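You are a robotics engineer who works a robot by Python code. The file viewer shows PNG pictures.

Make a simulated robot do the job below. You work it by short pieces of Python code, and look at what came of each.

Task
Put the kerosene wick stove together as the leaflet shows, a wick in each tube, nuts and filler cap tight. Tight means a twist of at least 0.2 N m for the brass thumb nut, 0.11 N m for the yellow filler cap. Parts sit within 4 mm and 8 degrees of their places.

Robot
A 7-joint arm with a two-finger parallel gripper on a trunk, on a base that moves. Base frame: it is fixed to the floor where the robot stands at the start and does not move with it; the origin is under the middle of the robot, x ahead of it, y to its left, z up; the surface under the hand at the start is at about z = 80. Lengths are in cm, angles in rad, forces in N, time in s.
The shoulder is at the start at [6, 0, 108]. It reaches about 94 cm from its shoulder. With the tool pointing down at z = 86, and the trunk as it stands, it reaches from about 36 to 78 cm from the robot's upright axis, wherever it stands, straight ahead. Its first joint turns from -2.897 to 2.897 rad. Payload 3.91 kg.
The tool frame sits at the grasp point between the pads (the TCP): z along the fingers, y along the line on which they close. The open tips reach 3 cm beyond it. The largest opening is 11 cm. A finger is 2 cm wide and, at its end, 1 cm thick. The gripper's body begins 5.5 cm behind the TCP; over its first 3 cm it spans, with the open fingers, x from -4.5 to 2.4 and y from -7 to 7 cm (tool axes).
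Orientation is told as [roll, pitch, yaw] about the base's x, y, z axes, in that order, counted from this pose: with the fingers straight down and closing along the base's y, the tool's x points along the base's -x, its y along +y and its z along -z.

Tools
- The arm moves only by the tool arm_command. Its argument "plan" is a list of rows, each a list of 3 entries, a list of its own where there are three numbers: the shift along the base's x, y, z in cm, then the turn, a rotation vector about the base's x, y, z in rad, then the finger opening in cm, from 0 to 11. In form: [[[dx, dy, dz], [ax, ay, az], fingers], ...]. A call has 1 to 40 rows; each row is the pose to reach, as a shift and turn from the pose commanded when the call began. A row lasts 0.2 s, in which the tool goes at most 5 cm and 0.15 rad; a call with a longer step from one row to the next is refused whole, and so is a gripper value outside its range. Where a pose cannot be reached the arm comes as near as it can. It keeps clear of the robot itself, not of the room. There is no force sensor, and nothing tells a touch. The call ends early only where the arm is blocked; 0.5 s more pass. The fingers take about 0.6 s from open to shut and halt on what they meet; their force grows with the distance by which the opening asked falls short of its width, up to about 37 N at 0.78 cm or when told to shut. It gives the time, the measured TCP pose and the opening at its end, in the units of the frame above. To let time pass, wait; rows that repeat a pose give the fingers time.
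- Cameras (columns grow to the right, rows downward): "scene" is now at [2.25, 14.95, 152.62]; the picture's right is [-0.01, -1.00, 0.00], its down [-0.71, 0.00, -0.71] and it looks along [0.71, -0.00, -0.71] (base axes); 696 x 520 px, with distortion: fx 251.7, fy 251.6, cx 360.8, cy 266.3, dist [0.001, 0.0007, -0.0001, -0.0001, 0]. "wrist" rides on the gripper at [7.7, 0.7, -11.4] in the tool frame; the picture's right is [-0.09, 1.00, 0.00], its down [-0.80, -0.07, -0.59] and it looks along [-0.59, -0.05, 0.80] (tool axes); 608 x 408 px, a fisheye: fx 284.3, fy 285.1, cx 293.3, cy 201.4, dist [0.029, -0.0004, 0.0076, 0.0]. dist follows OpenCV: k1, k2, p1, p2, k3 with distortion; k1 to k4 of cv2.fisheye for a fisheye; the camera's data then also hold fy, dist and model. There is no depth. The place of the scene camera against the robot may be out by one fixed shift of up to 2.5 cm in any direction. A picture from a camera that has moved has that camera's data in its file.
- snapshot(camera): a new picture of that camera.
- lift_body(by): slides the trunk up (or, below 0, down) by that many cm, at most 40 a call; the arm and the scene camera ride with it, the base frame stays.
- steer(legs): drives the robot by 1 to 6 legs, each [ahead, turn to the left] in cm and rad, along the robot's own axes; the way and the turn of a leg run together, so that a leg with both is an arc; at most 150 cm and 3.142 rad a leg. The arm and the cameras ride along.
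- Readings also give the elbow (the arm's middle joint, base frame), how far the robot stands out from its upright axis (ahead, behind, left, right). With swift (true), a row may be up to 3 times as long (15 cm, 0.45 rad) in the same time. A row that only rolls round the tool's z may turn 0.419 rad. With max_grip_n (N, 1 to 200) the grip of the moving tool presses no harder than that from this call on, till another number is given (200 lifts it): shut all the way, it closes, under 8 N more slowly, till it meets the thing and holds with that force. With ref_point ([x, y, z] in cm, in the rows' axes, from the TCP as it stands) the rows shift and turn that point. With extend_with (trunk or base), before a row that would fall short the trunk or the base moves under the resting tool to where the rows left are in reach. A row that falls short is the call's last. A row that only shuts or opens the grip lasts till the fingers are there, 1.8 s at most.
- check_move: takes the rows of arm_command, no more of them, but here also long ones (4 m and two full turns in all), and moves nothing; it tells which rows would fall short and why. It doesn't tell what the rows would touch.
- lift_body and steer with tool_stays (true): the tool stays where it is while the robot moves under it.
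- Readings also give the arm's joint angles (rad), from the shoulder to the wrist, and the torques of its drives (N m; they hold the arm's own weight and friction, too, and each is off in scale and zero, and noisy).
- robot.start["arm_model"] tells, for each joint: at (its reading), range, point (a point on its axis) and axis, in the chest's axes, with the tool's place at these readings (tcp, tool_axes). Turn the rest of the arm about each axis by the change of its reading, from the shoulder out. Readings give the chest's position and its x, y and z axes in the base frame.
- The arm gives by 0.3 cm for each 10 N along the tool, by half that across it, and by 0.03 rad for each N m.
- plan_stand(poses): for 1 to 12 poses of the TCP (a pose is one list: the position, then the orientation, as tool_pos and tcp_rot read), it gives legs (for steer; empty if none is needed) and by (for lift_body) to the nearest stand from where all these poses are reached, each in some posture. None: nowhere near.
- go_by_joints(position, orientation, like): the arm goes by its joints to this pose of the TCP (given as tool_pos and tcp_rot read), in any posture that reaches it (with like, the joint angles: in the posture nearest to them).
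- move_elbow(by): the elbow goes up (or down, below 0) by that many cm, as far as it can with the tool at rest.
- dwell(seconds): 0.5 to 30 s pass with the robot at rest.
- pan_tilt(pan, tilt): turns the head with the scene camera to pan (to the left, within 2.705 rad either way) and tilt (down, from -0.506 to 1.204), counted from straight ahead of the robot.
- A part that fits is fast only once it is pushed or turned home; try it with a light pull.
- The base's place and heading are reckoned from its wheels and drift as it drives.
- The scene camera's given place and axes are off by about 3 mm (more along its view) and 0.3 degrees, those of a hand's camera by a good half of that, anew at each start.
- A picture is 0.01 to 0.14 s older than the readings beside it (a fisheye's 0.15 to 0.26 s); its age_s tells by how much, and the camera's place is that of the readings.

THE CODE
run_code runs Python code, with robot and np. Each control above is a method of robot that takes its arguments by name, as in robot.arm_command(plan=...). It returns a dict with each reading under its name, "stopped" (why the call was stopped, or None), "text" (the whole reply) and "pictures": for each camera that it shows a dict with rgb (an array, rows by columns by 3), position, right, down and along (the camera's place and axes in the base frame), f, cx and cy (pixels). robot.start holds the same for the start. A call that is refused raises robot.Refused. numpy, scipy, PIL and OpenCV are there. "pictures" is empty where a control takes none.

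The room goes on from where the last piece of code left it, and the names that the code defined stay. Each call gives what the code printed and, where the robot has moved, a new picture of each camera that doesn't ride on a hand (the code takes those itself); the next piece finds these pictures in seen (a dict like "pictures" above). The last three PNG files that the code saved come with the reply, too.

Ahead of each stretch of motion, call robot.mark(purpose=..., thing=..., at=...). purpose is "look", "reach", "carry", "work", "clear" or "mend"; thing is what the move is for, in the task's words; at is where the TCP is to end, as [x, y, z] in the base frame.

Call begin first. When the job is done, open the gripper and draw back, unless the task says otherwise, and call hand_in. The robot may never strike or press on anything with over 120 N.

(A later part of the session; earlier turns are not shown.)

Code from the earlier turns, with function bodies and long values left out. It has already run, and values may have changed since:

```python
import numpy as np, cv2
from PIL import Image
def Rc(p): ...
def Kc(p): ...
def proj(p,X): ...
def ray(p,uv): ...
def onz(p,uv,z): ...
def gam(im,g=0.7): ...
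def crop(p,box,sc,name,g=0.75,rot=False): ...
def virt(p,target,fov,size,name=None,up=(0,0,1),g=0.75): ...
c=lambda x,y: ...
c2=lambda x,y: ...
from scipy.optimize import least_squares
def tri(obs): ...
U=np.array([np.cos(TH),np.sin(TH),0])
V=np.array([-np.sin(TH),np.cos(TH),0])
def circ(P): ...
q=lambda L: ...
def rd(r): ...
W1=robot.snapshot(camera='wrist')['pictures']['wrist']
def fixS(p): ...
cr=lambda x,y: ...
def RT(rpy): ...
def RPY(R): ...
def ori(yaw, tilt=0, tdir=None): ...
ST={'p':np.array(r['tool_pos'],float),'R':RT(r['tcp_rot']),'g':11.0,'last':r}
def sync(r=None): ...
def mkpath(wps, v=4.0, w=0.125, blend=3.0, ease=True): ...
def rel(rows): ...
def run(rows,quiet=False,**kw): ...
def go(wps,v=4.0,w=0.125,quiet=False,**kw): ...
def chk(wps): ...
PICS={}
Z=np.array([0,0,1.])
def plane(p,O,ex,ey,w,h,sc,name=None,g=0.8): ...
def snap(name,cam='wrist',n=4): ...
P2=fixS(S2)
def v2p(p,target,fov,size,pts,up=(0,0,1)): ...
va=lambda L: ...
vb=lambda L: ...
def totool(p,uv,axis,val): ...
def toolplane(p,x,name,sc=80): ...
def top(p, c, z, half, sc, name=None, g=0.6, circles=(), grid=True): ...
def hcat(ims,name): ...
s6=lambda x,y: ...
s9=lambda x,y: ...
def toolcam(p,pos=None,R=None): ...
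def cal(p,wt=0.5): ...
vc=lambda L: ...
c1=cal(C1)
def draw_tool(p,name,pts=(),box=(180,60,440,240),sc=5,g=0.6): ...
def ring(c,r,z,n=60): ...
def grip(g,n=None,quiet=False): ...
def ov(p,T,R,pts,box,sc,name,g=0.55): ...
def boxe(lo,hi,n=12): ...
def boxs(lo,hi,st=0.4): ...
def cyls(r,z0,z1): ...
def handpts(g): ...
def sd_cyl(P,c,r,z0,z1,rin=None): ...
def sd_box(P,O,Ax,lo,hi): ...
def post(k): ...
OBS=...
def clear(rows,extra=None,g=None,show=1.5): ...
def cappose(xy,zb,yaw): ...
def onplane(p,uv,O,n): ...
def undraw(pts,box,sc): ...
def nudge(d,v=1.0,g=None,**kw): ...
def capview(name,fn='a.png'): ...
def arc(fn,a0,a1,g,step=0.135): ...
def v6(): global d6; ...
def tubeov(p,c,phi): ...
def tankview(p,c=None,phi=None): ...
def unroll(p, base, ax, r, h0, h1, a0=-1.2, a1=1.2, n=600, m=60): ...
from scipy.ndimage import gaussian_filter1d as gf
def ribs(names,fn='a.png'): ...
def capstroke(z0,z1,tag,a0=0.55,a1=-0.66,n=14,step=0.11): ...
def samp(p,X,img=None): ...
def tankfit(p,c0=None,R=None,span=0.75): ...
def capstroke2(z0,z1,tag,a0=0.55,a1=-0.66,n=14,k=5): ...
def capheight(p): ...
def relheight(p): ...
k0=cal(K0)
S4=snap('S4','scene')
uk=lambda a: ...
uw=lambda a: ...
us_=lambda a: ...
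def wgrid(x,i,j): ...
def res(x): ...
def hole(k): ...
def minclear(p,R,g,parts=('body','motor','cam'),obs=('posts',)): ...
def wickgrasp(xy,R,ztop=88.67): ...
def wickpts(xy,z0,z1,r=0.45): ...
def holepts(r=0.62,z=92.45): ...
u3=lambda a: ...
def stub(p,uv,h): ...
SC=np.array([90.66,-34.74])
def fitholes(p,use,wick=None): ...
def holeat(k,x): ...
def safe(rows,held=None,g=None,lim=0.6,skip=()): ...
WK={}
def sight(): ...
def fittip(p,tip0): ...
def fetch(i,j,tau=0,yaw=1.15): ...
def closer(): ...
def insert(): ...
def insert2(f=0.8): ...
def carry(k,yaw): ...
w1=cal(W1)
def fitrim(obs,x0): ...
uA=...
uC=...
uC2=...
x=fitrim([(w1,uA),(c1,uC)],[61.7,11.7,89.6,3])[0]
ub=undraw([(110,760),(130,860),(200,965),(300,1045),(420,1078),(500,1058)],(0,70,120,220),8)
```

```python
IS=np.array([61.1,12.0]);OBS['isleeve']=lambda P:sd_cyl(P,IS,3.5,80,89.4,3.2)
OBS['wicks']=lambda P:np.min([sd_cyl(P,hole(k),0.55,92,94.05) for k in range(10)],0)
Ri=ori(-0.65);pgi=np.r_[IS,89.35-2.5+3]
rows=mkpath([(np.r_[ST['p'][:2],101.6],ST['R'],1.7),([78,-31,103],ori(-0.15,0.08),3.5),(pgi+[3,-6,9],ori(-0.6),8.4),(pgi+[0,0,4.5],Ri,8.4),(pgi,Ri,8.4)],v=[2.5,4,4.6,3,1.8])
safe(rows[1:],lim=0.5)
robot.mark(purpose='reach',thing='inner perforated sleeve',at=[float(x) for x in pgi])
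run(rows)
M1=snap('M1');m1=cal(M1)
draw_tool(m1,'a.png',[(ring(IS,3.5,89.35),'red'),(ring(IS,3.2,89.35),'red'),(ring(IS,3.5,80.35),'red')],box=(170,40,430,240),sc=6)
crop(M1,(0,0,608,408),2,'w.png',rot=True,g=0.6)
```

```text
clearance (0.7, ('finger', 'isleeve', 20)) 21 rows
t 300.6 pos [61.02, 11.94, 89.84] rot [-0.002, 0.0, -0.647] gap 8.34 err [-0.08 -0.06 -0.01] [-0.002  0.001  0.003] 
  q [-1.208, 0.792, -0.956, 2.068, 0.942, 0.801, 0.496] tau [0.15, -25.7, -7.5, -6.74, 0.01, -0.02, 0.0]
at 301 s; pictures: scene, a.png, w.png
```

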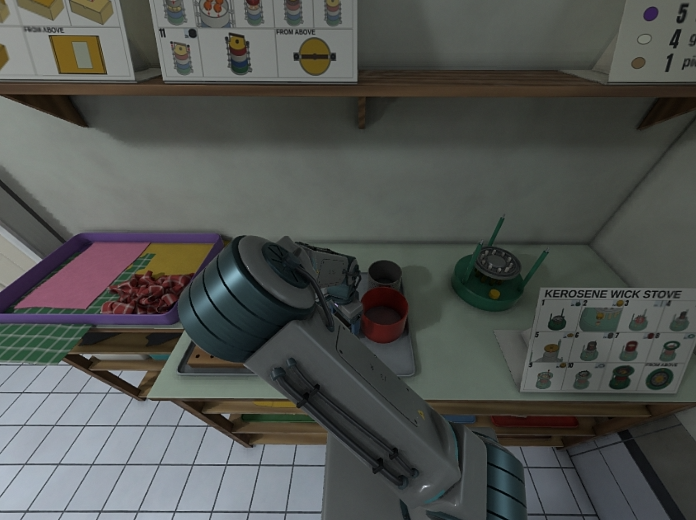

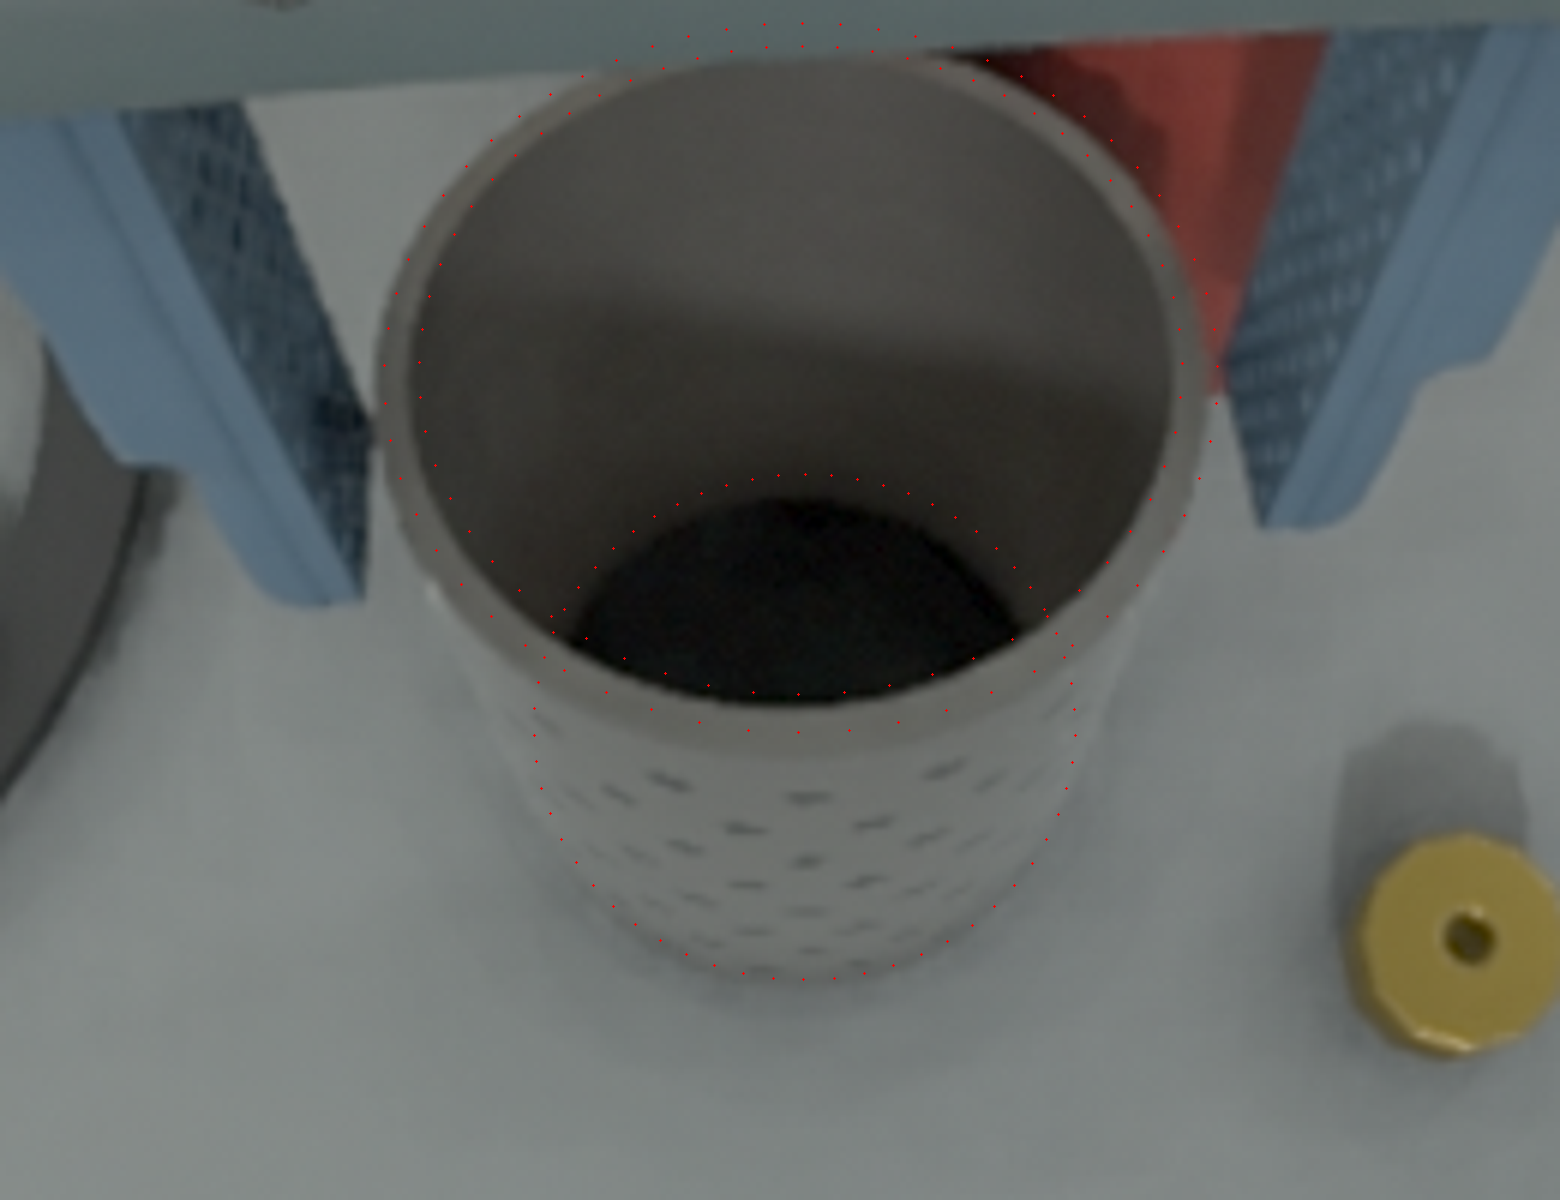

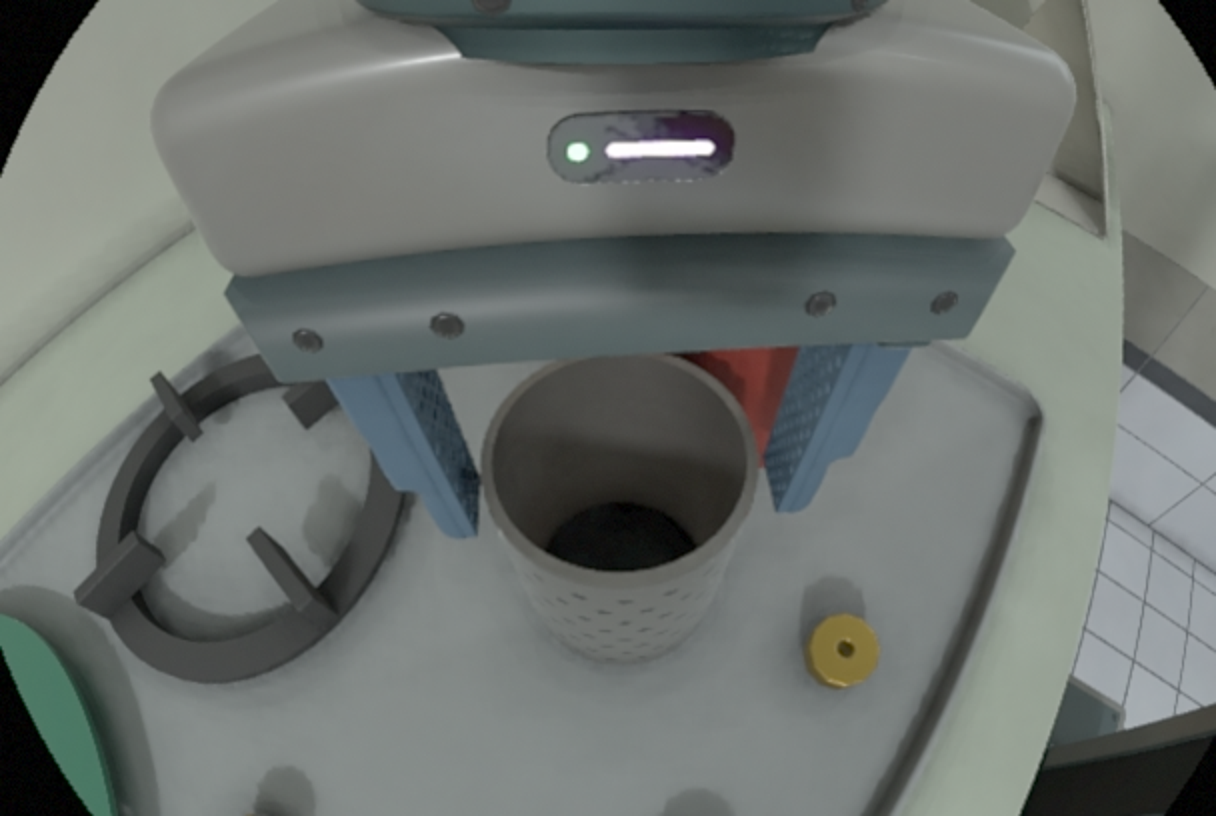

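```python
grip(0,15)
M2=snap('M2');m2=cal(M2)
def edgefit(p,c,r,z,angs,sign,img=None,w=0.35,fixr=True,sm=2):
    # circle on the plane z from radial edges; sign=+1: brighter outside
    img=p['rgb'].sum(2) if img is None else img;rr=np.linspace(r-w,r+w,41);a=np.array(angs)
    X=np.stack(np.broadcast_arrays(c[0]+np.cos(a)[:,None]*rr,c[1]+np.sin(a)[:,None]*rr,z),-1)
    v,m=samp(p,X,img);g=gf(v,sm,axis=1,order=1)*sign;i=g[:,2:-2].argmax(1)+2;P=X[np.arange(len(a)),i,:2]
    f=least_squares(lambda x:np.hypot(*(P-x[:2]).T)-(r if fixr else x[2]),np.r_[c,r],loss='soft_l1',f_scale=0.03)
    return f.x,np.median(np.abs(f.fun))
def azc(p,c): return np.arctan2(*(p['position'][:2]-np.array(c)[:2])[::-1])
x=edgefit(m2,IS,3.2,89.35,azc(m2,IS)+np.linspace(-2.3,2.3,60),1,fixr=False);print(x,m2['T'],ST['p'])
HB_=m2['R'].T@(np.r_[x[0][:2],80.35]-m2['T']);print(HB_)
def cylheld(b,ax,r,H):
    e1=np.cross(ax,[0,1,0]);e1/=np.linalg.norm(e1);e2=np.cross(ax,e1);a=np.linspace(0,2*np.pi,40,endpoint=False)
    return np.concatenate([b+h*ax+r*(np.cos(a)[:,None]*e1+np.sin(a)[:,None]*e2) for h in np.linspace(0,H,int(H)+2)])
held=cylheld(HB_,np.array([0,0,-1.]),3.5,9)
del OBS['isleeve']
Rp=ori(-0.35)
def at(xy,zb,R): return np.r_[xy,zb]-R@HB_,R
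rows=mkpath([at(IS+[-0.3,0.5],91.6,Ri),at((67,-10),95,ori(-0.5)),at((77,-32),96,ori(-0.4)),at(SC,96,Rp),at(SC,94.5,Rp)],v=[3,4,4.4,3,0.7])
safe(rows[1:],held,7.0,0.4)
robot.mark(purpose='carry',thing='inner perforated sleeve',at=[float(v) for v in at(SC,92.35,Rp)[0]])
run(rows)
def stoveview(name,r,H,fn='a.png',box=(150,20,450,240),sc=5):
    p=cal(snap(name));b=p['T']+p['R']@HB_
    draw_tool(p,fn,[(ring(SC,7.8,93.2),'red'),(ring(SC,6.2,93.2),'red'),(np.concatenate([ring(hole(k),0.45,94,12) for k in range(10)]),'red'),(ring(b,r,b[2]),'blue'),(ring(b,r,b[2]+H),'blue')],box=box,sc=sc)
    print('bottom',b,'cmd',ST['p']+ST['R']@HB_);return p
m3=stoveview('M3',3.5,9)
```

```text
t 301.5 pos [61.01, 11.97, 89.84] rot [-0.004, -0.002, -0.647] gap 7.04 err [-0.09 -0.03 -0.01] [-0.004  0.001  0.003] 
  q [-1.208, 0.794, -0.956, 2.068, 0.942, 0.803, 0.497] tau [-0.06, -24.31, -7.33, -7.17, 0.06, 0.01, -0.03]
(array([61.103, 11.968,  3.269]), np.float64(0.0197826202797724)) [60.983 11.999 89.824] [61.1  12.   89.85]
[-0.089  0.072  9.474]
clearance (0.71, ('held', 'wicks', 22)) 23 rows
t 306.7 pos [90.61, -34.93, 103.82] rot [0.001, 0.002, -0.347] gap 7.04 err [ 0.06 -0.15 -0.15] [0.002 0.002 0.003] 
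  q [0.171, 1.038, -0.864, 0.876, 0.721, 1.466, -0.26] tau [0.14, -38.42, -6.44, -9.17, 0.05, -0.04, -0.02]
bottom [ 90.626 -34.81   94.382] cmd [ 90.66 -34.74  94.5 ]
at 307 s; pictures: scene, a.png
```

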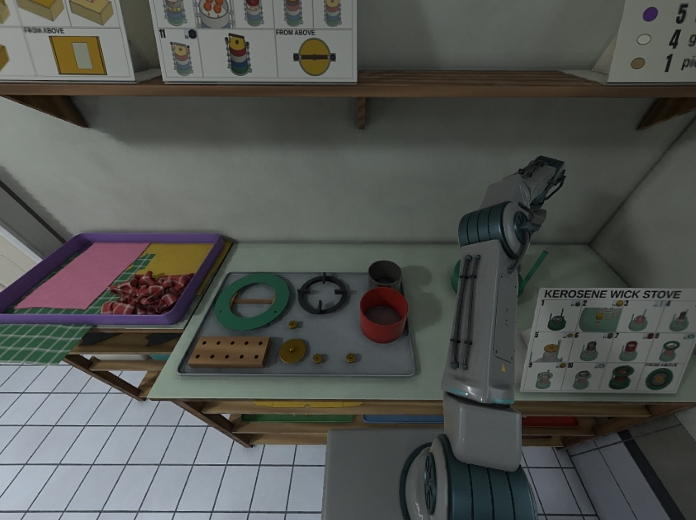

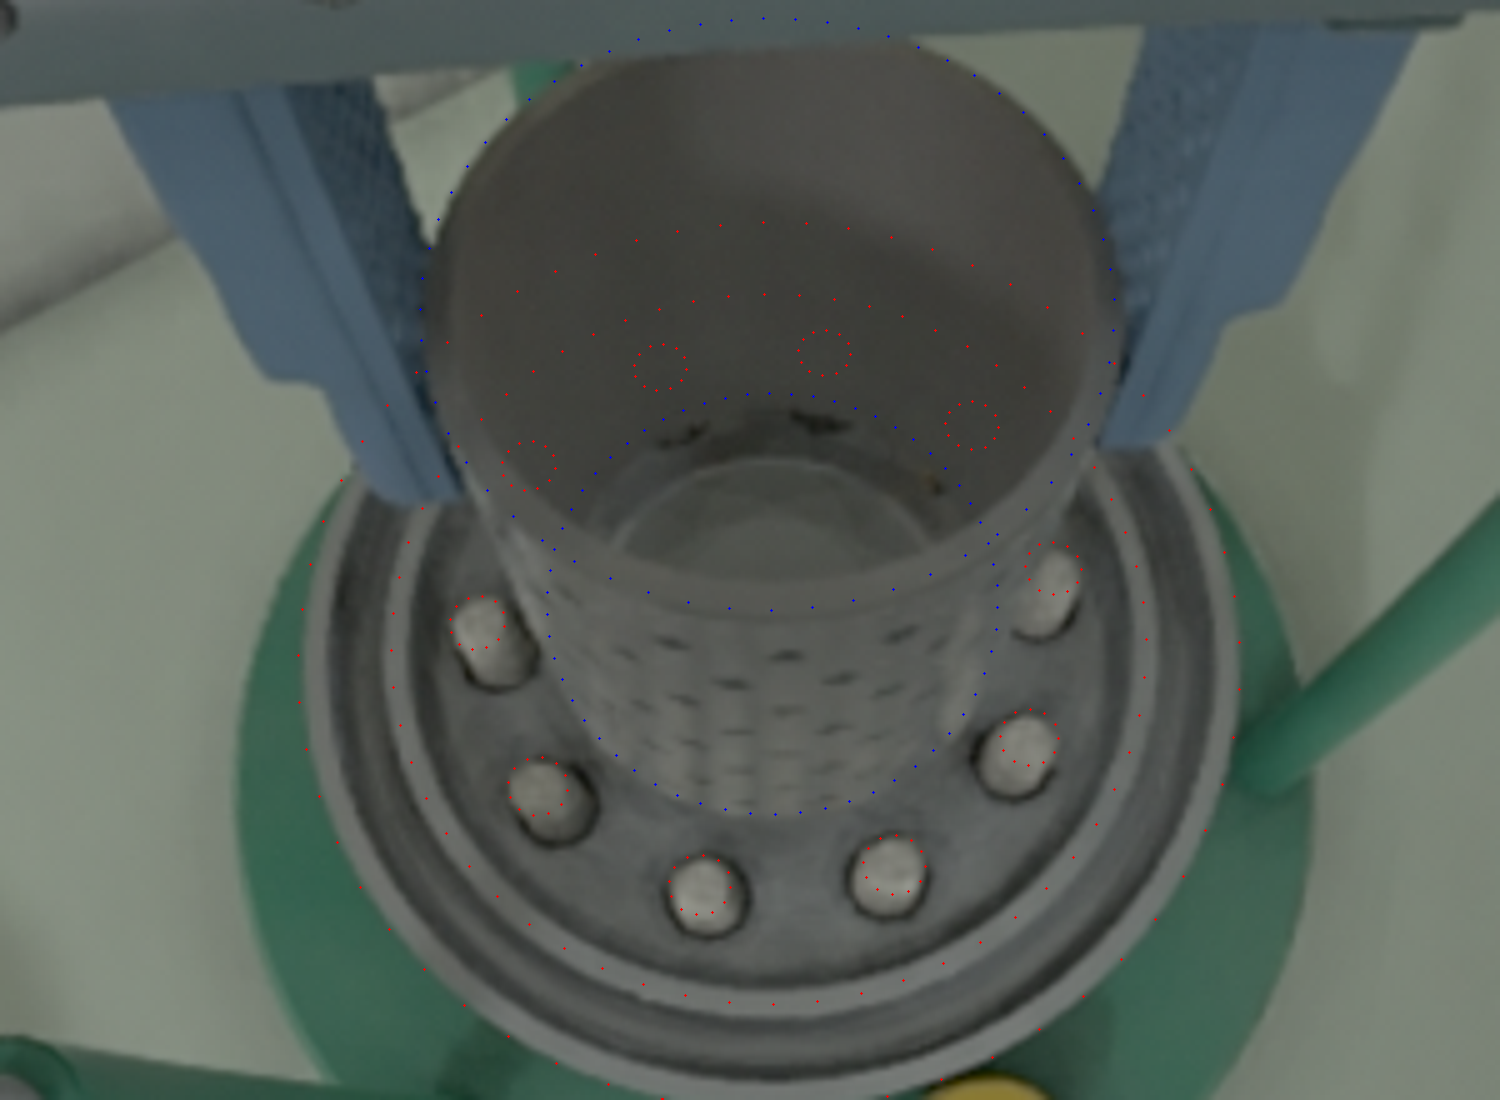

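```python
HB_[1]=0.02
go([at(SC+[0.02,0.06],93.6,Rp),at(SC+[0.02,0.06],92.33,Rp)],v=0.6)
m4=stoveview('M4',3.5,9)
```

```text
t 308.0 pos [90.63, -34.89, 101.91] rot [0.001, 0.0, -0.347] gap 7.04 err [ 0.04 -0.22  0.11] [ 0.001 -0.     0.003] 
  q [0.161, 1.052, -0.852, 0.913, 0.724, 1.421, -0.271] tau [-0.05, -35.22, -6.18, -8.61, 0.01, -0.11, -0.02]
bottom [ 90.681 -34.795  92.405] cmd [ 90.68 -34.68  92.33]
at 308 s; pictures: scene, a.png
```

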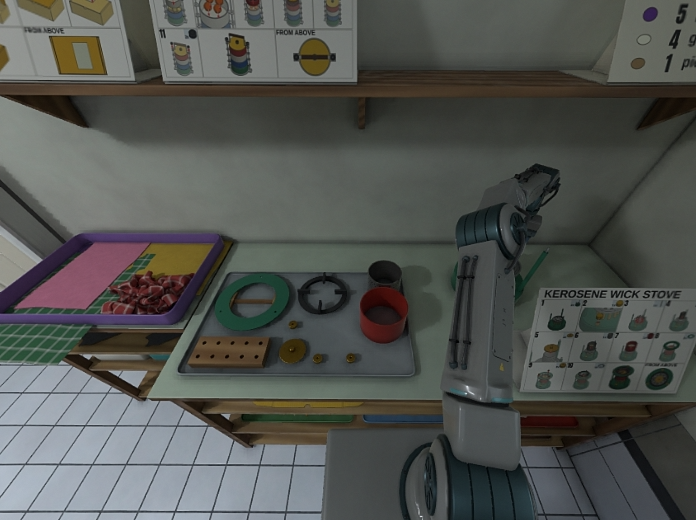

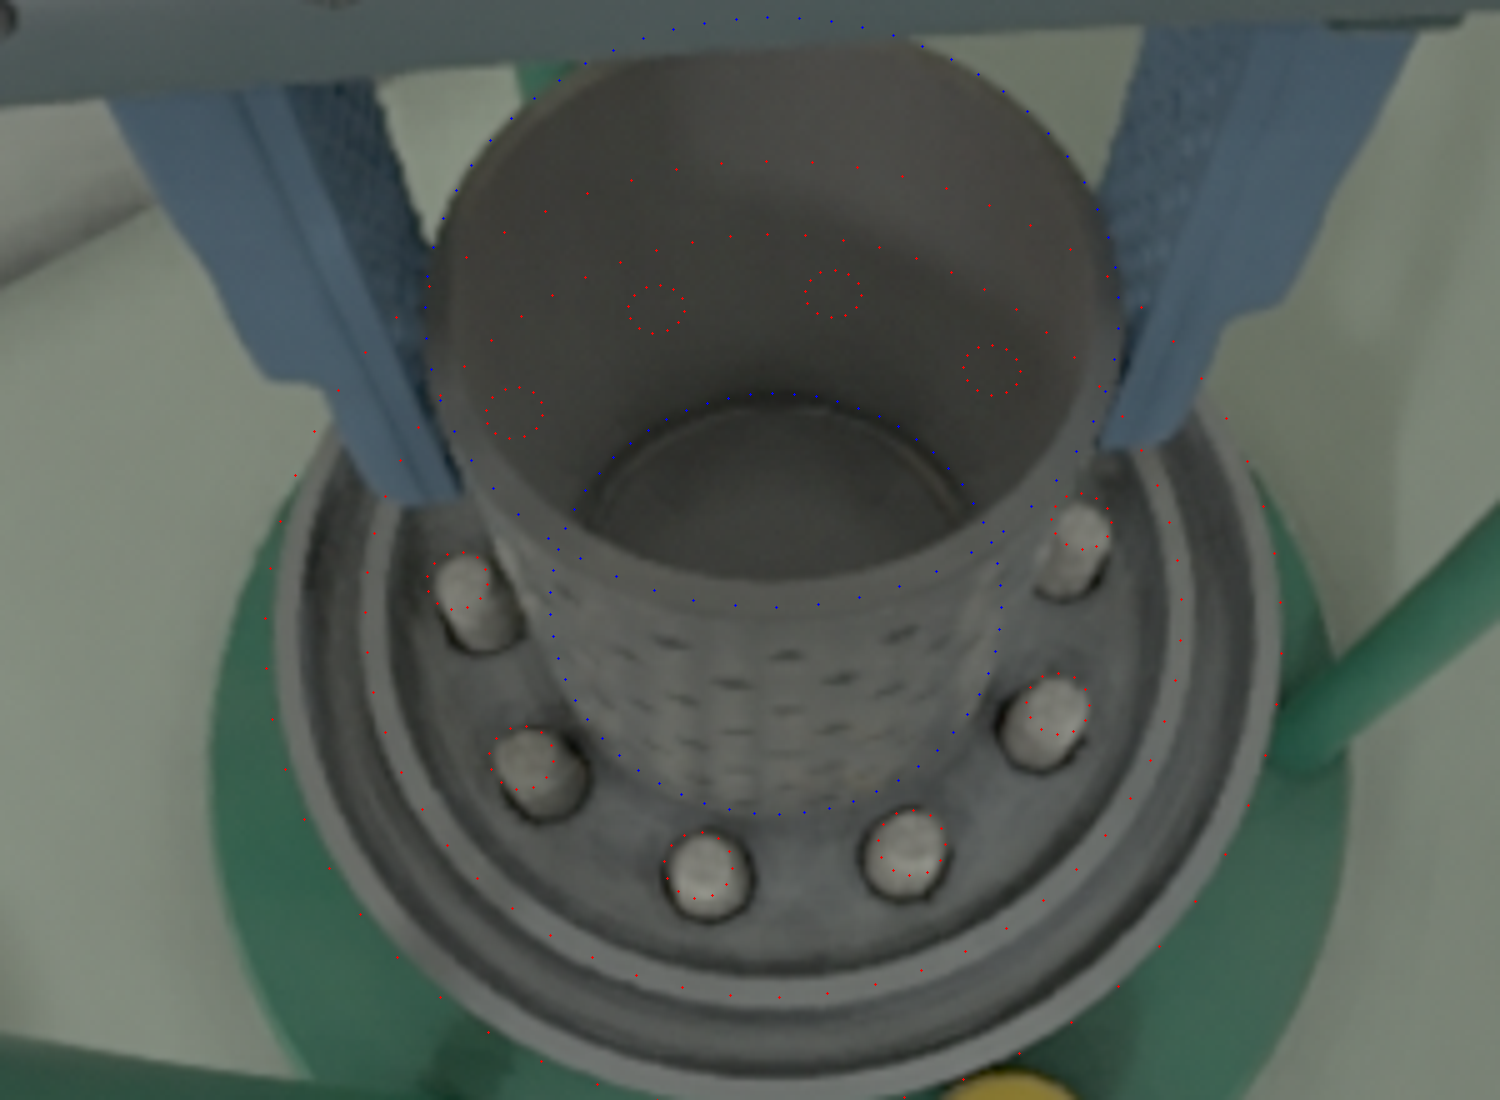

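```python
robot.mark(purpose='clear',thing='inner perforated sleeve',at=[90.6,-34.8,109])
grip(8.3)
m5=stoveview('M5',3.5,9,'a.png')
virt(k0,[52.3,26.2,81.5],30,(800,800),'b.png',g=0.6);
hcat([virt(w1,[52.3,26.2,81.5],14,(600,600),g=0.6),virt(cal(PICS['G10']),[52.3,26.2,81.5],36,(600,600),g=0.6),virt(P2,[52.3,26.2,81.5],9,(600,600),g=0.6)],'c.png')
```

```text
t 308.6 pos [90.66, -34.64, 101.8] rot [-0.001, 0.0, -0.347] gap 8.36 err [ 0.07  0.03 -0.  ] [-0.001  0.     0.003] 
  q [0.159, 1.054, -0.852, 0.915, 0.723, 1.417, -0.271] tau [0.73, -38.35, -6.21, -9.68, 0.12, 0.0, -0.09]
bottom [ 90.678 -34.669  92.243] cmd [ 90.68 -34.68  92.33]
at 309 s; pictures: scene, a.png, b.png, c.png
```

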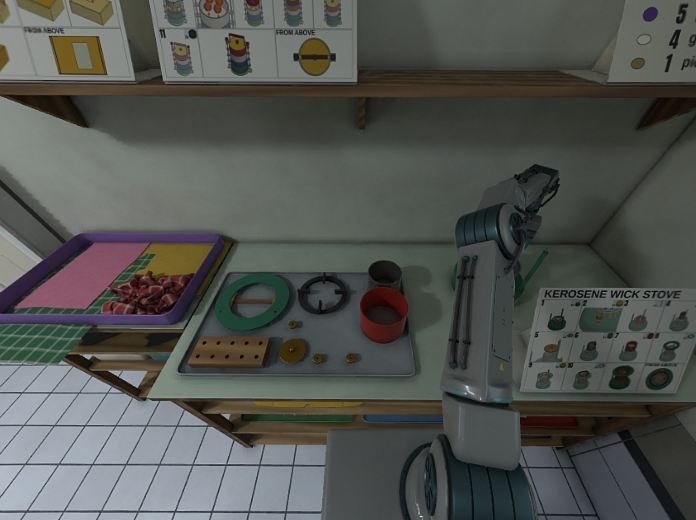

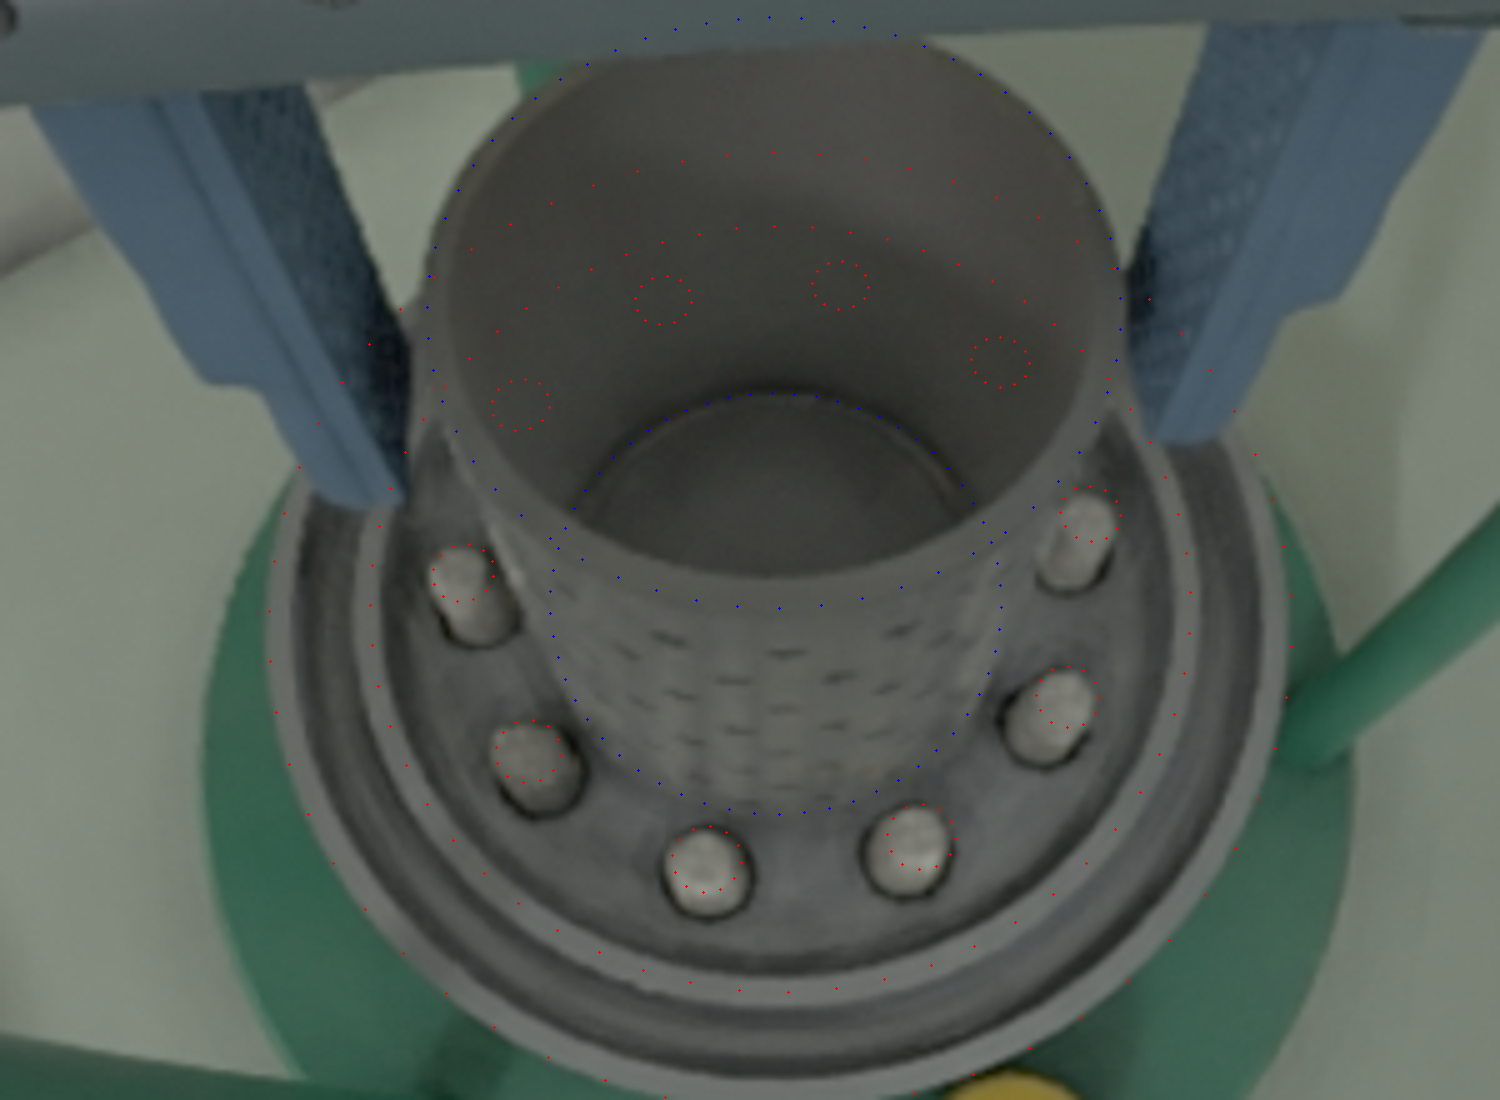

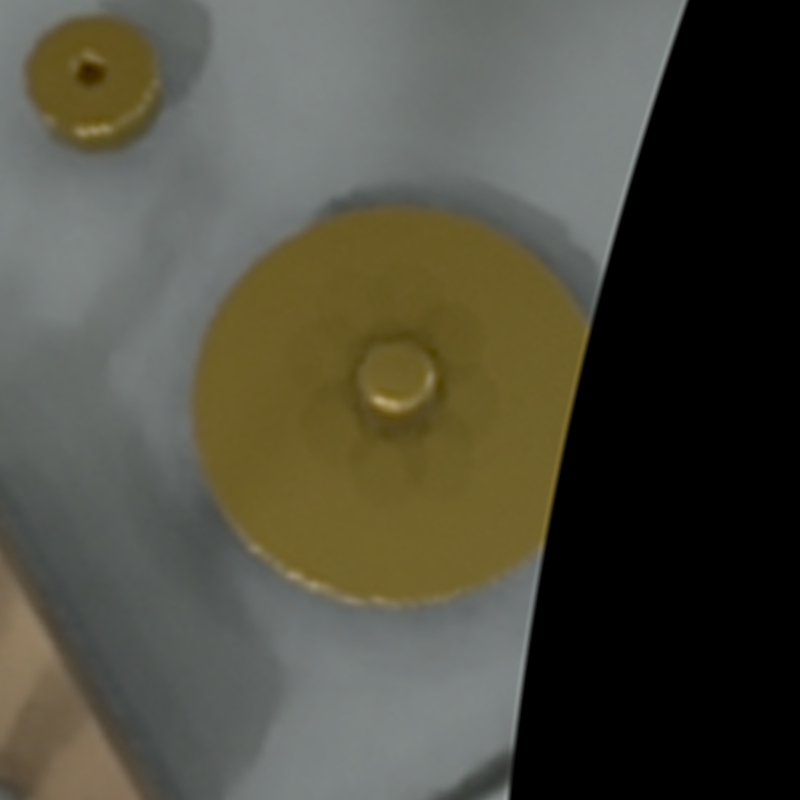

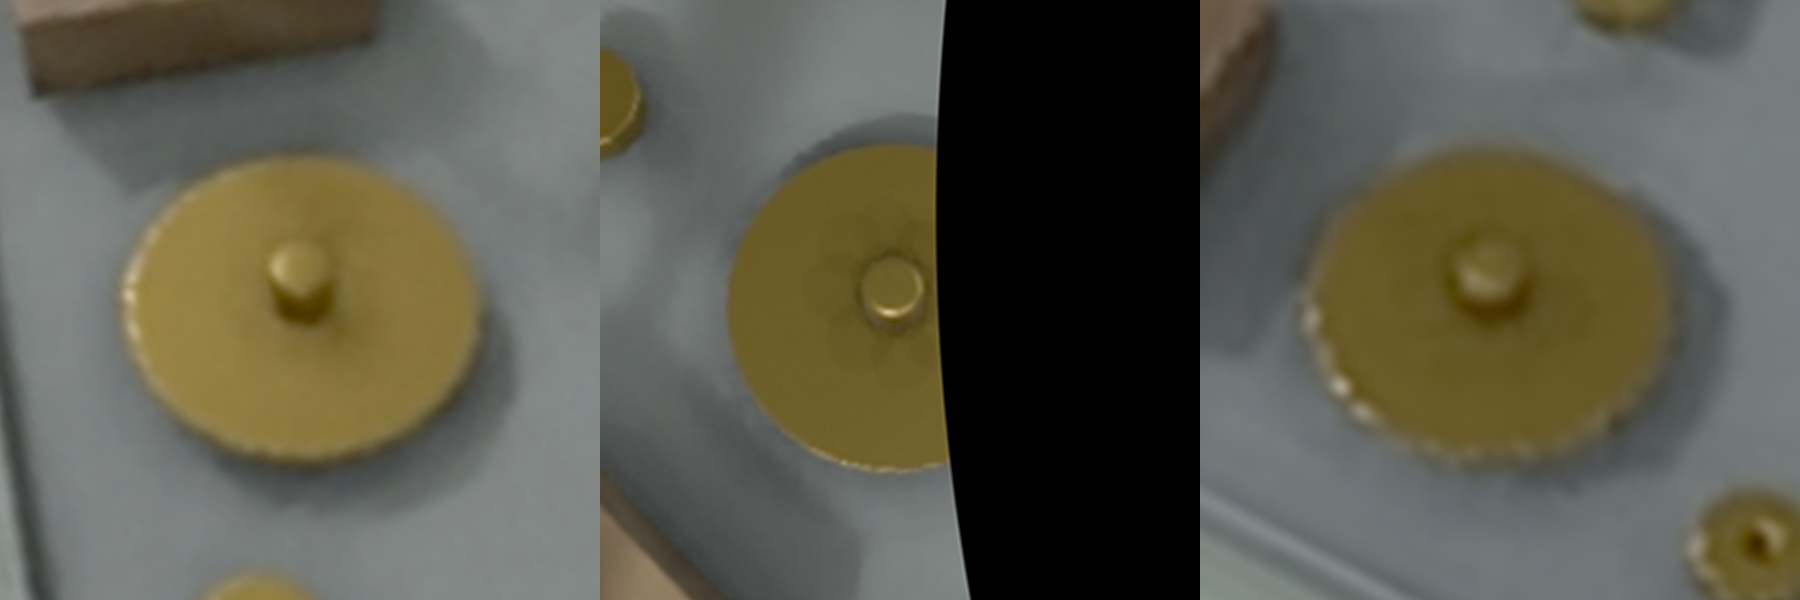

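```python
g10=cal(PICS['G10']);tg=[52.3,26.2,81.5]
a1=lambda L:v2p(k0,tg,30,(800,800),L);a2=lambda L:v2p(w1,tg,14,(600,600),L);a3=lambda L:v2p(g10,tg,36,(600,600),L)
print('knob top',tri([(k0,a1((396,374))[0]),(w1,a2((299,268))[0]),(g10,a3((292,285))[0])]))
print('disc',fitrim([(k0,a1([(400,207),(280,245),(205,335),(195,440),(260,550),(380,601),(500,575),(540,270)])),(w1,a2([(300,156),(200,180),(127,290),(160,390),(300,455),(420,412),(483,305),(430,200)])),(g10,a3([(290,145),(180,190),(128,310),(180,420),(290,468)]))],[52.3,26.2,81.5,4]))
print('knob r',circ(onz(g10,a3([(292,255),(262,285),(292,317),(323,285)]),82.9))[:2])
print('stove sleeve',edgefit(m5,SC,3.27,101.35,azc(m5,SC)+np.linspace(-1.2,1.2,40),1))
```

```text
knob top (array([52.38 , 26.257, 82.743]), [array([ 0.597, -0.001]), array([0.033, 0.636]), array([ 0.317, -1.208])])
disc (array([52.371, 26.254, 81.499,  3.852]), np.float64(0.07701899042455418))
knob r (array([52.389, 26.337]), np.float64(0.6782738206391684))
stove sleeve (array([ 90.697, -34.657,   3.27 ]), np.float64(0.008602366400569439))
at 309 s; pictures: none, as the robot has not moved
```

```python
OBS['isleeve']=lambda P:sd_cyl(P,SC,3.5,92.3,101.4)
OBS['block']=lambda P:sd_box(P,np.array([46.2,32.63,80]),[U,V,Z],(0,0,0),(8.45,21,3.3))
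SP=np.array([52.38,26.28]);Rs=ori(0.5);pgs=np.r_[SP,81.72+3]
rows=mkpath([(np.r_[ST['p'][:2],105.8],ST['R'],8.3),([78,-32,106],ori(-0.2),6),([62,2,100],ori(0.3),2.8),(pgs+[0,0,4],Rs,2.6),(pgs,Rs,2.6)],v=[2.2,3.8,4.6,4.2,1.3])
safe(rows,lim=0.5)
robot.mark(purpose='reach',thing='brass flame spreader',at=[float(x) for x in pgs])
run(rows)
N1=snap('N1');n1=cal(N1)
draw_tool(n1,'a.png',[(ring(SP,3.85,81.5),'red'),(ring(SP,0.7,82.75,20),'red')],box=(190,60,410,230),sc=6)
```

```text
clearance (0.61, ('finger', 'isleeve', 0)) 25 rows
t 314.1 pos [52.2, 26.26, 84.7] rot [-0.001, 0.002, 0.496] gap 2.66 err [-0.18 -0.02 -0.02] [-0.002  0.001 -0.004] 
  q [-1.244, 0.815, -0.559, 1.901, 0.709, 0.635, -0.073] tau [0.31, -28.99, -4.76, -7.0, 0.07, -0.11, -0.09]
at 314 s; pictures: scene, a.png
```

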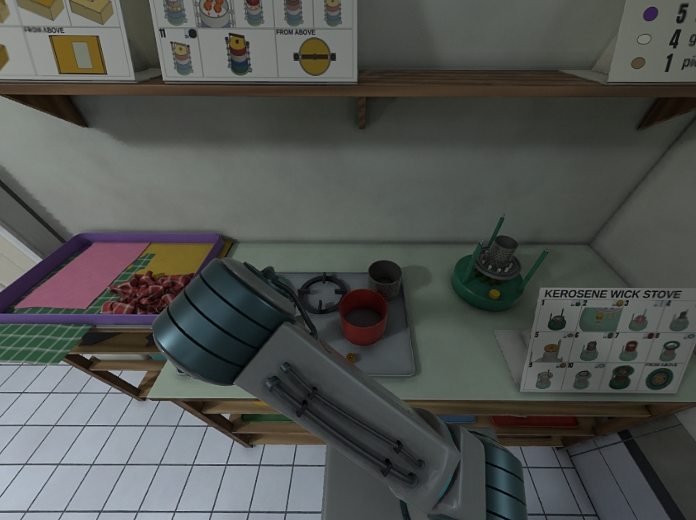

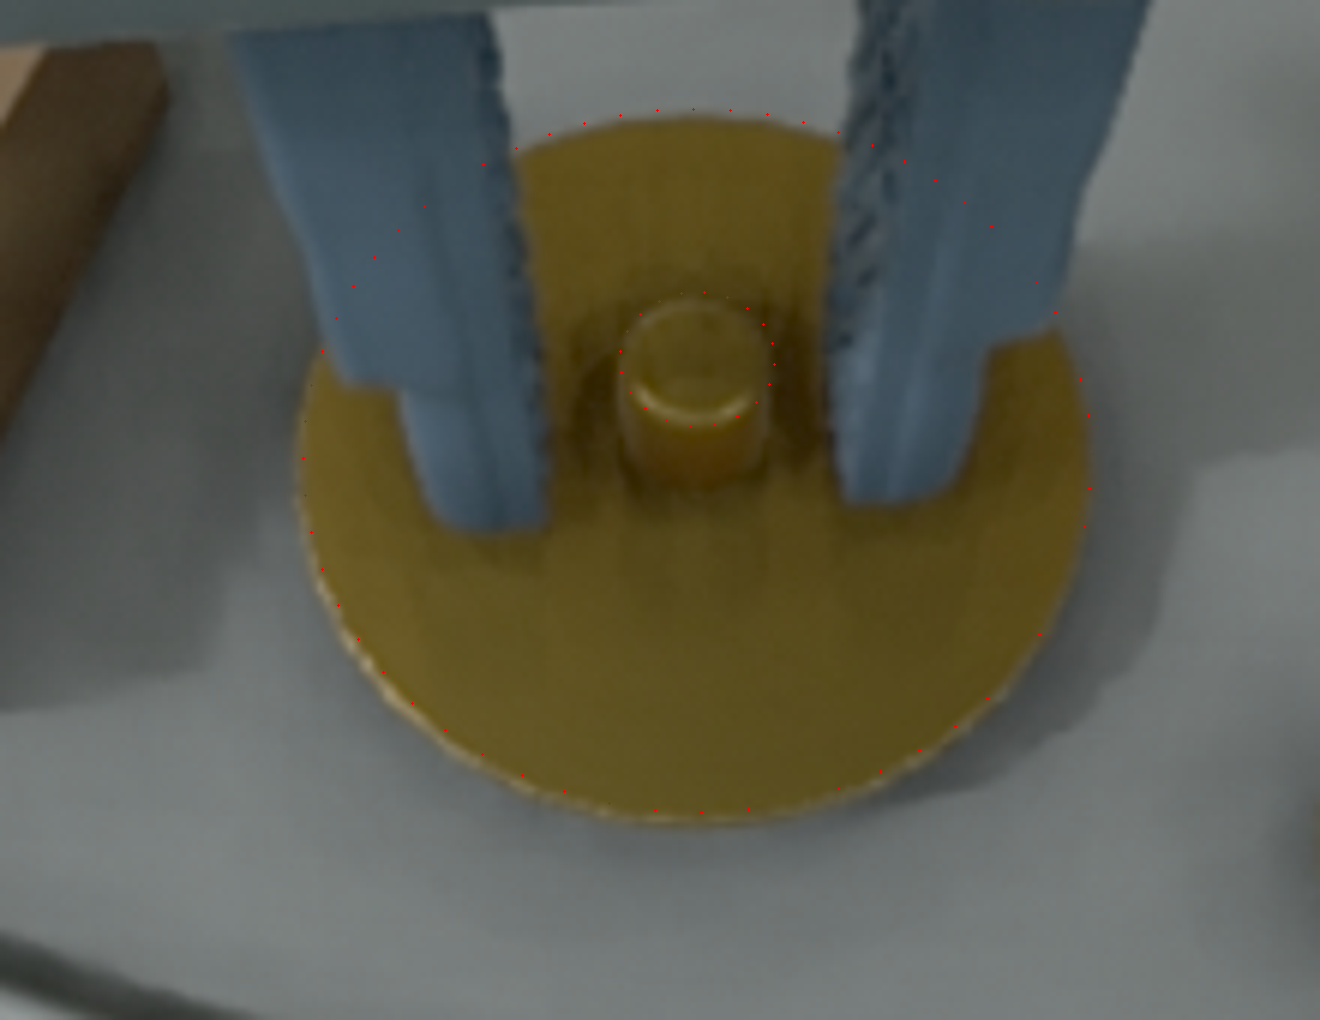

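```python
S5=snap('S5','scene');P5=fixS(S5)
hcat([np.array(Image.fromarray(gam(p['rgb'],0.6)).crop((290,245,430,385)).resize((840,840),Image.BICUBIC)) for p in (S4,S5)],'a.png')
crop(N1,(0,0,608,408),2,'w.png',rot=True,g=0.6)
for p_,R_,g_ in rows: print(p_.round(1),RPY(R_).round(2),round(g_,1))
print(ST['last']['text'])
```

```text
[ 90.6 -34.7 102.5] [ 0.    0.   -0.35] 8.3
[ 90.6 -34.7 104.7] [ 0.    0.   -0.35] 8.3
[ 88.8 -34.3 105.8] [ 0.    0.   -0.33] 8.0
[ 85.1 -33.5 105.9] [ 0.    0.   -0.28] 7.3
[ 81.5 -32.7 105.9] [ 0.    0.   -0.24] 6.6
[ 78.1 -31.4 105.9] [ 0.   0.  -0.2] 6.0
[ 76.  -27.7 105.2] [ 0.    0.   -0.14] 5.6
[ 74.1 -23.7 104.5] [ 0.    0.   -0.08] 5.2
[ 72.2 -19.6 103.8] [ 0.    0.   -0.02] 4.8
[ 70.3 -15.6 103.1] [0.   0.   0.04] 4.5
[ 68.4 -11.5 102.4] [0.  0.  0.1] 4.1
[ 66.5  -7.5 101.7] [0.   0.   0.16] 3.7
[ 64.6  -3.4 101. ] [0.   0.   0.22] 3.3
[ 62.7   0.6 100.2] [0.   0.   0.28] 2.9
[61.1  4.3 98.9] [0.   0.   0.32] 2.8
[59.7  7.9 97.3] [0.   0.   0.35] 2.8
[58.3 11.4 95.6] [0.   0.   0.38] 2.7
[56.9 14.9 94. ] [0.   0.   0.41] 2.7
[55.5 18.5 92.3] [0.   0.   0.44] 2.7
[54.1 22.  90.7] [0.   0.   0.46] 2.6
[52.8 25.3 89.1] [0.   0.   0.49] 2.6
[52.4 26.3 87.7] [0.  0.  0.5] 2.6
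[52.4 26.3 86.4] [0.  0.  0.5] 2.6
[52.4 26.3 85.1] [0.  0.  0.5] 2.6
[52.4 26.3 84.7] [0.  0.  0.5] 2.6
clock: 314.1
tool_pos: [52.2, 26.26, 84.7]
tcp_rot: [-0.001, 0.002, 0.496]
finger_gap: 2.66
joint angles: [-1.244, 0.815, -0.559, 1.901, 0.709, 0.635, -0.073]
joint torques: [0.31, -28.99, -4.76, -7.0, 0.07, -0.11, -0.09]
elbow: [32.15, 14.71, 131.89]
joints allow a turn about the tool's z of: [3.491, -4.363]
trunk travel left (down, up): [-52.5, 8.5]
robot x, y, heading: [19.99, -16.07, 0.189]
stands out: [44.8, 25.6, 41.4, 25.8]
chest position: [20.37, -15.77, 107.93]
chest axes: [[0.9821, 0.1883, 0.0], [-0.1883, 0.9821, -0.0002], [0.0, 0.0002, 1.0]]
head pan, tilt: [-0.007, 0.785]
at 314 s; pictures: a.png, w.png
```

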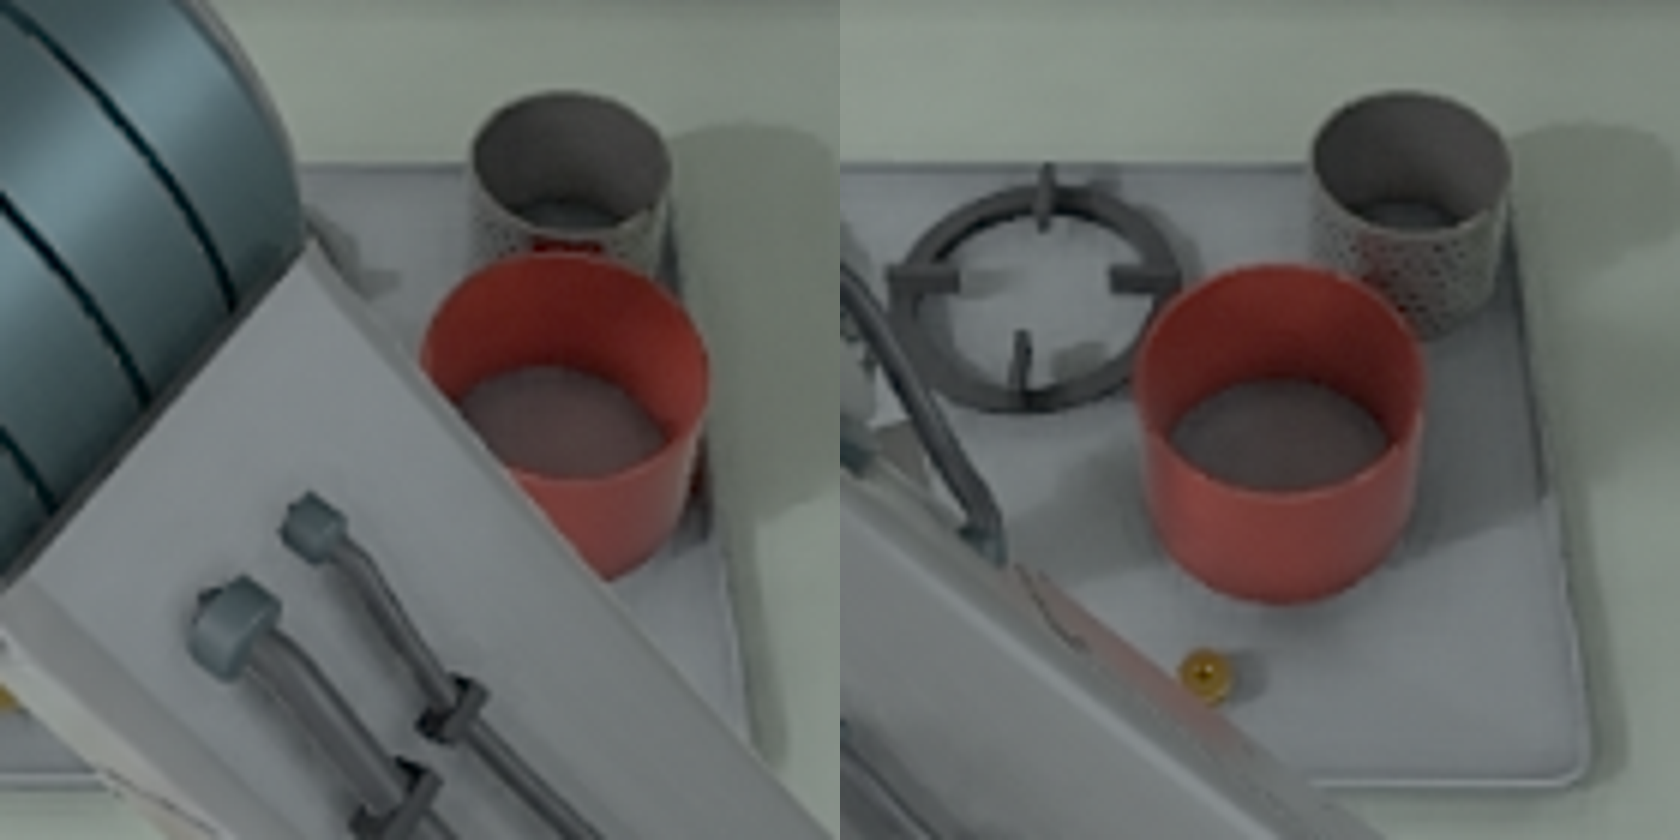

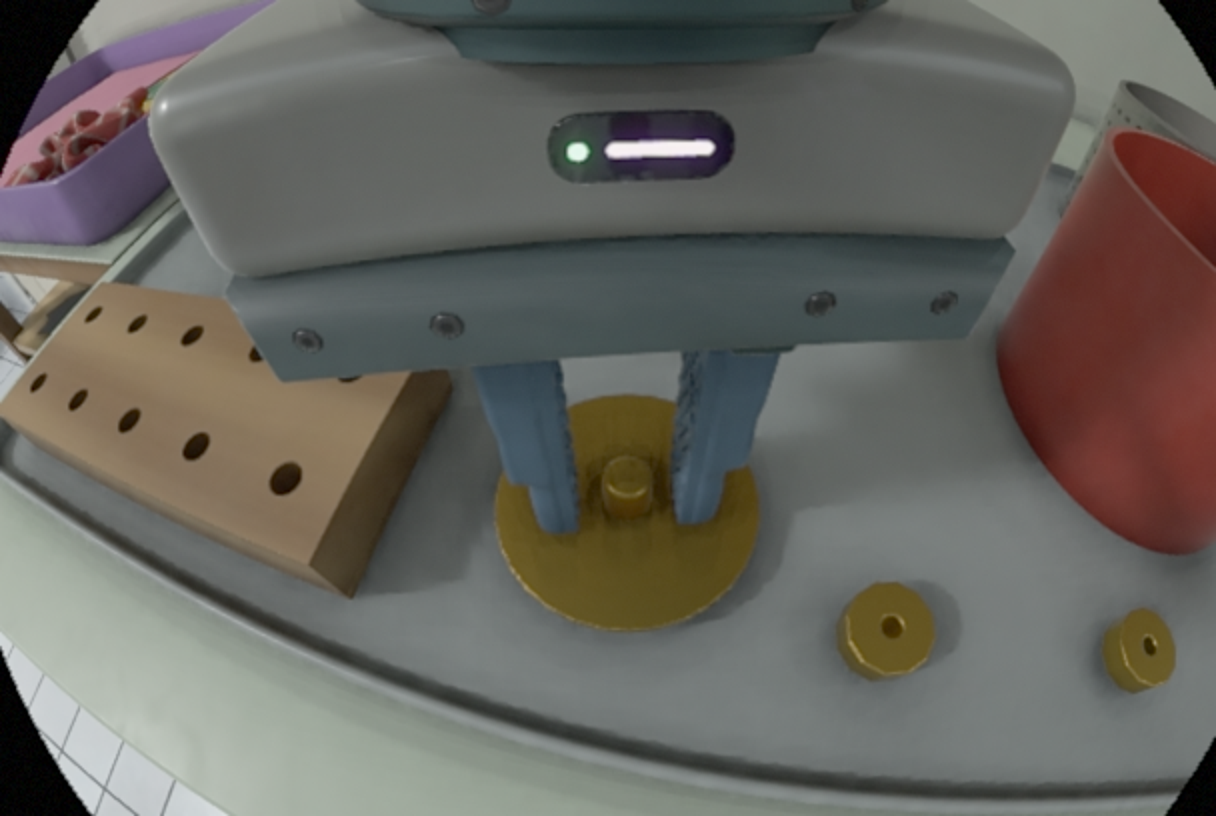

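```python
uu=[(290+(x-840+.5)/6-.5,245+(y+.5)/6-.5) for x,y in [(1280,266),(1385,298),(1423,375),(1380,462),(1280,492),(1180,462),(1138,380),(1178,300)]]
dr=circ(onz(P5,uu,90.0));print(dr[:2]);DR=dr[0]
print('from hand',np.hypot(*(onz(n1,[cr(*a) for a in [(998,355),(1020,425),(1070,490),(1130,540),(1180,553)]],80.35)[:,:2]-DR).T))
OBS['drum']=lambda P:sd_cyl(P,DR,7.15,80,90.1,6.85)
grip(0,15)
N2=snap('N2');n2=cal(N2)
gold=lambda p:(p['rgb'][...,0]-p['rgb'][...,2])
x=edgefit(n2,SP,3.88,81.45,azc(n2,SP)+np.linspace(-1.5,1.5,50),-1,gold(n2));print(x)
HB_=n2['R'].T@(np.r_[x[0][:2],80.35]-n2['T']);print(HB_);HB_[1]=0.5*HB_[1]
held=cylheld(HB_,np.array([0,0,-1.]),3.9,1.2)
Rp=ori(-0.2)
rows=mkpath([at(SP+[-1,0.3],90,Rs),at((58,10),97,ori(0.3)),at((77,-31),103,ori(-0.1)),at(SC+[0.02,0.08],103.4,Rp),at(SC+[0.02,0.08],101.9,Rp)],v=[3.2,4,4.4,3,0.7])
safe(rows[1:],held,1.4,0.4)
robot.mark(purpose='carry',thing='brass flame spreader',at=[float(v) for v in at(SC,100.5,Rp)[0]])
run(rows)
n3=cal(snap('N3'));b=n3['T']+n3['R']@HB_;print(b)
draw_tool(n3,'a.png',[(ring(SC,7.8,93.2),'red'),(ring(SC,6.2,93.2),'red'),(ring(SC,3.5,101.35),'red'),(ring(b,3.88,b[2]+1.1),'blue')],box=(150,20,450,240),sc=5)
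```

```text
(array([65.546,  7.265]), np.float64(7.091121204016735))
from hand [6.965 7.186 7.231 7.532 7.599]
t 315.5 pos [52.2, 26.27, 84.65] rot [-0.001, 0.002, 0.496] gap 1.28 err [-0.18 -0.01 -0.07] [-0.002  0.001 -0.004] 
  q [-1.243, 0.817, -0.559, 1.899, 0.707, 0.635, -0.072] tau [0.62, -28.69, -4.7, -7.52, 0.12, -0.03, -0.05]
(array([52.261, 26.328,  3.88 ]), np.float64(0.007071268663762176))
[-0.004  0.041  4.312]
clearance (0.59, ('held', 'isleeve', 25)) 26 rows
t 321.2 pos [90.79, -34.63, 106.15] rot [0.0, 0.004, -0.193] gap 1.27 err [ 0.12  0.05 -0.06] [0.001 0.004 0.007] 
  q [0.194, 1.021, -0.838, 0.813, 0.688, 1.518, -0.382] tau [0.05, -38.73, -5.95, -10.06, -0.02, -0.05, -0.04]
[ 90.696 -34.665 101.769]
at 321 s; pictures: scene, a.png
```

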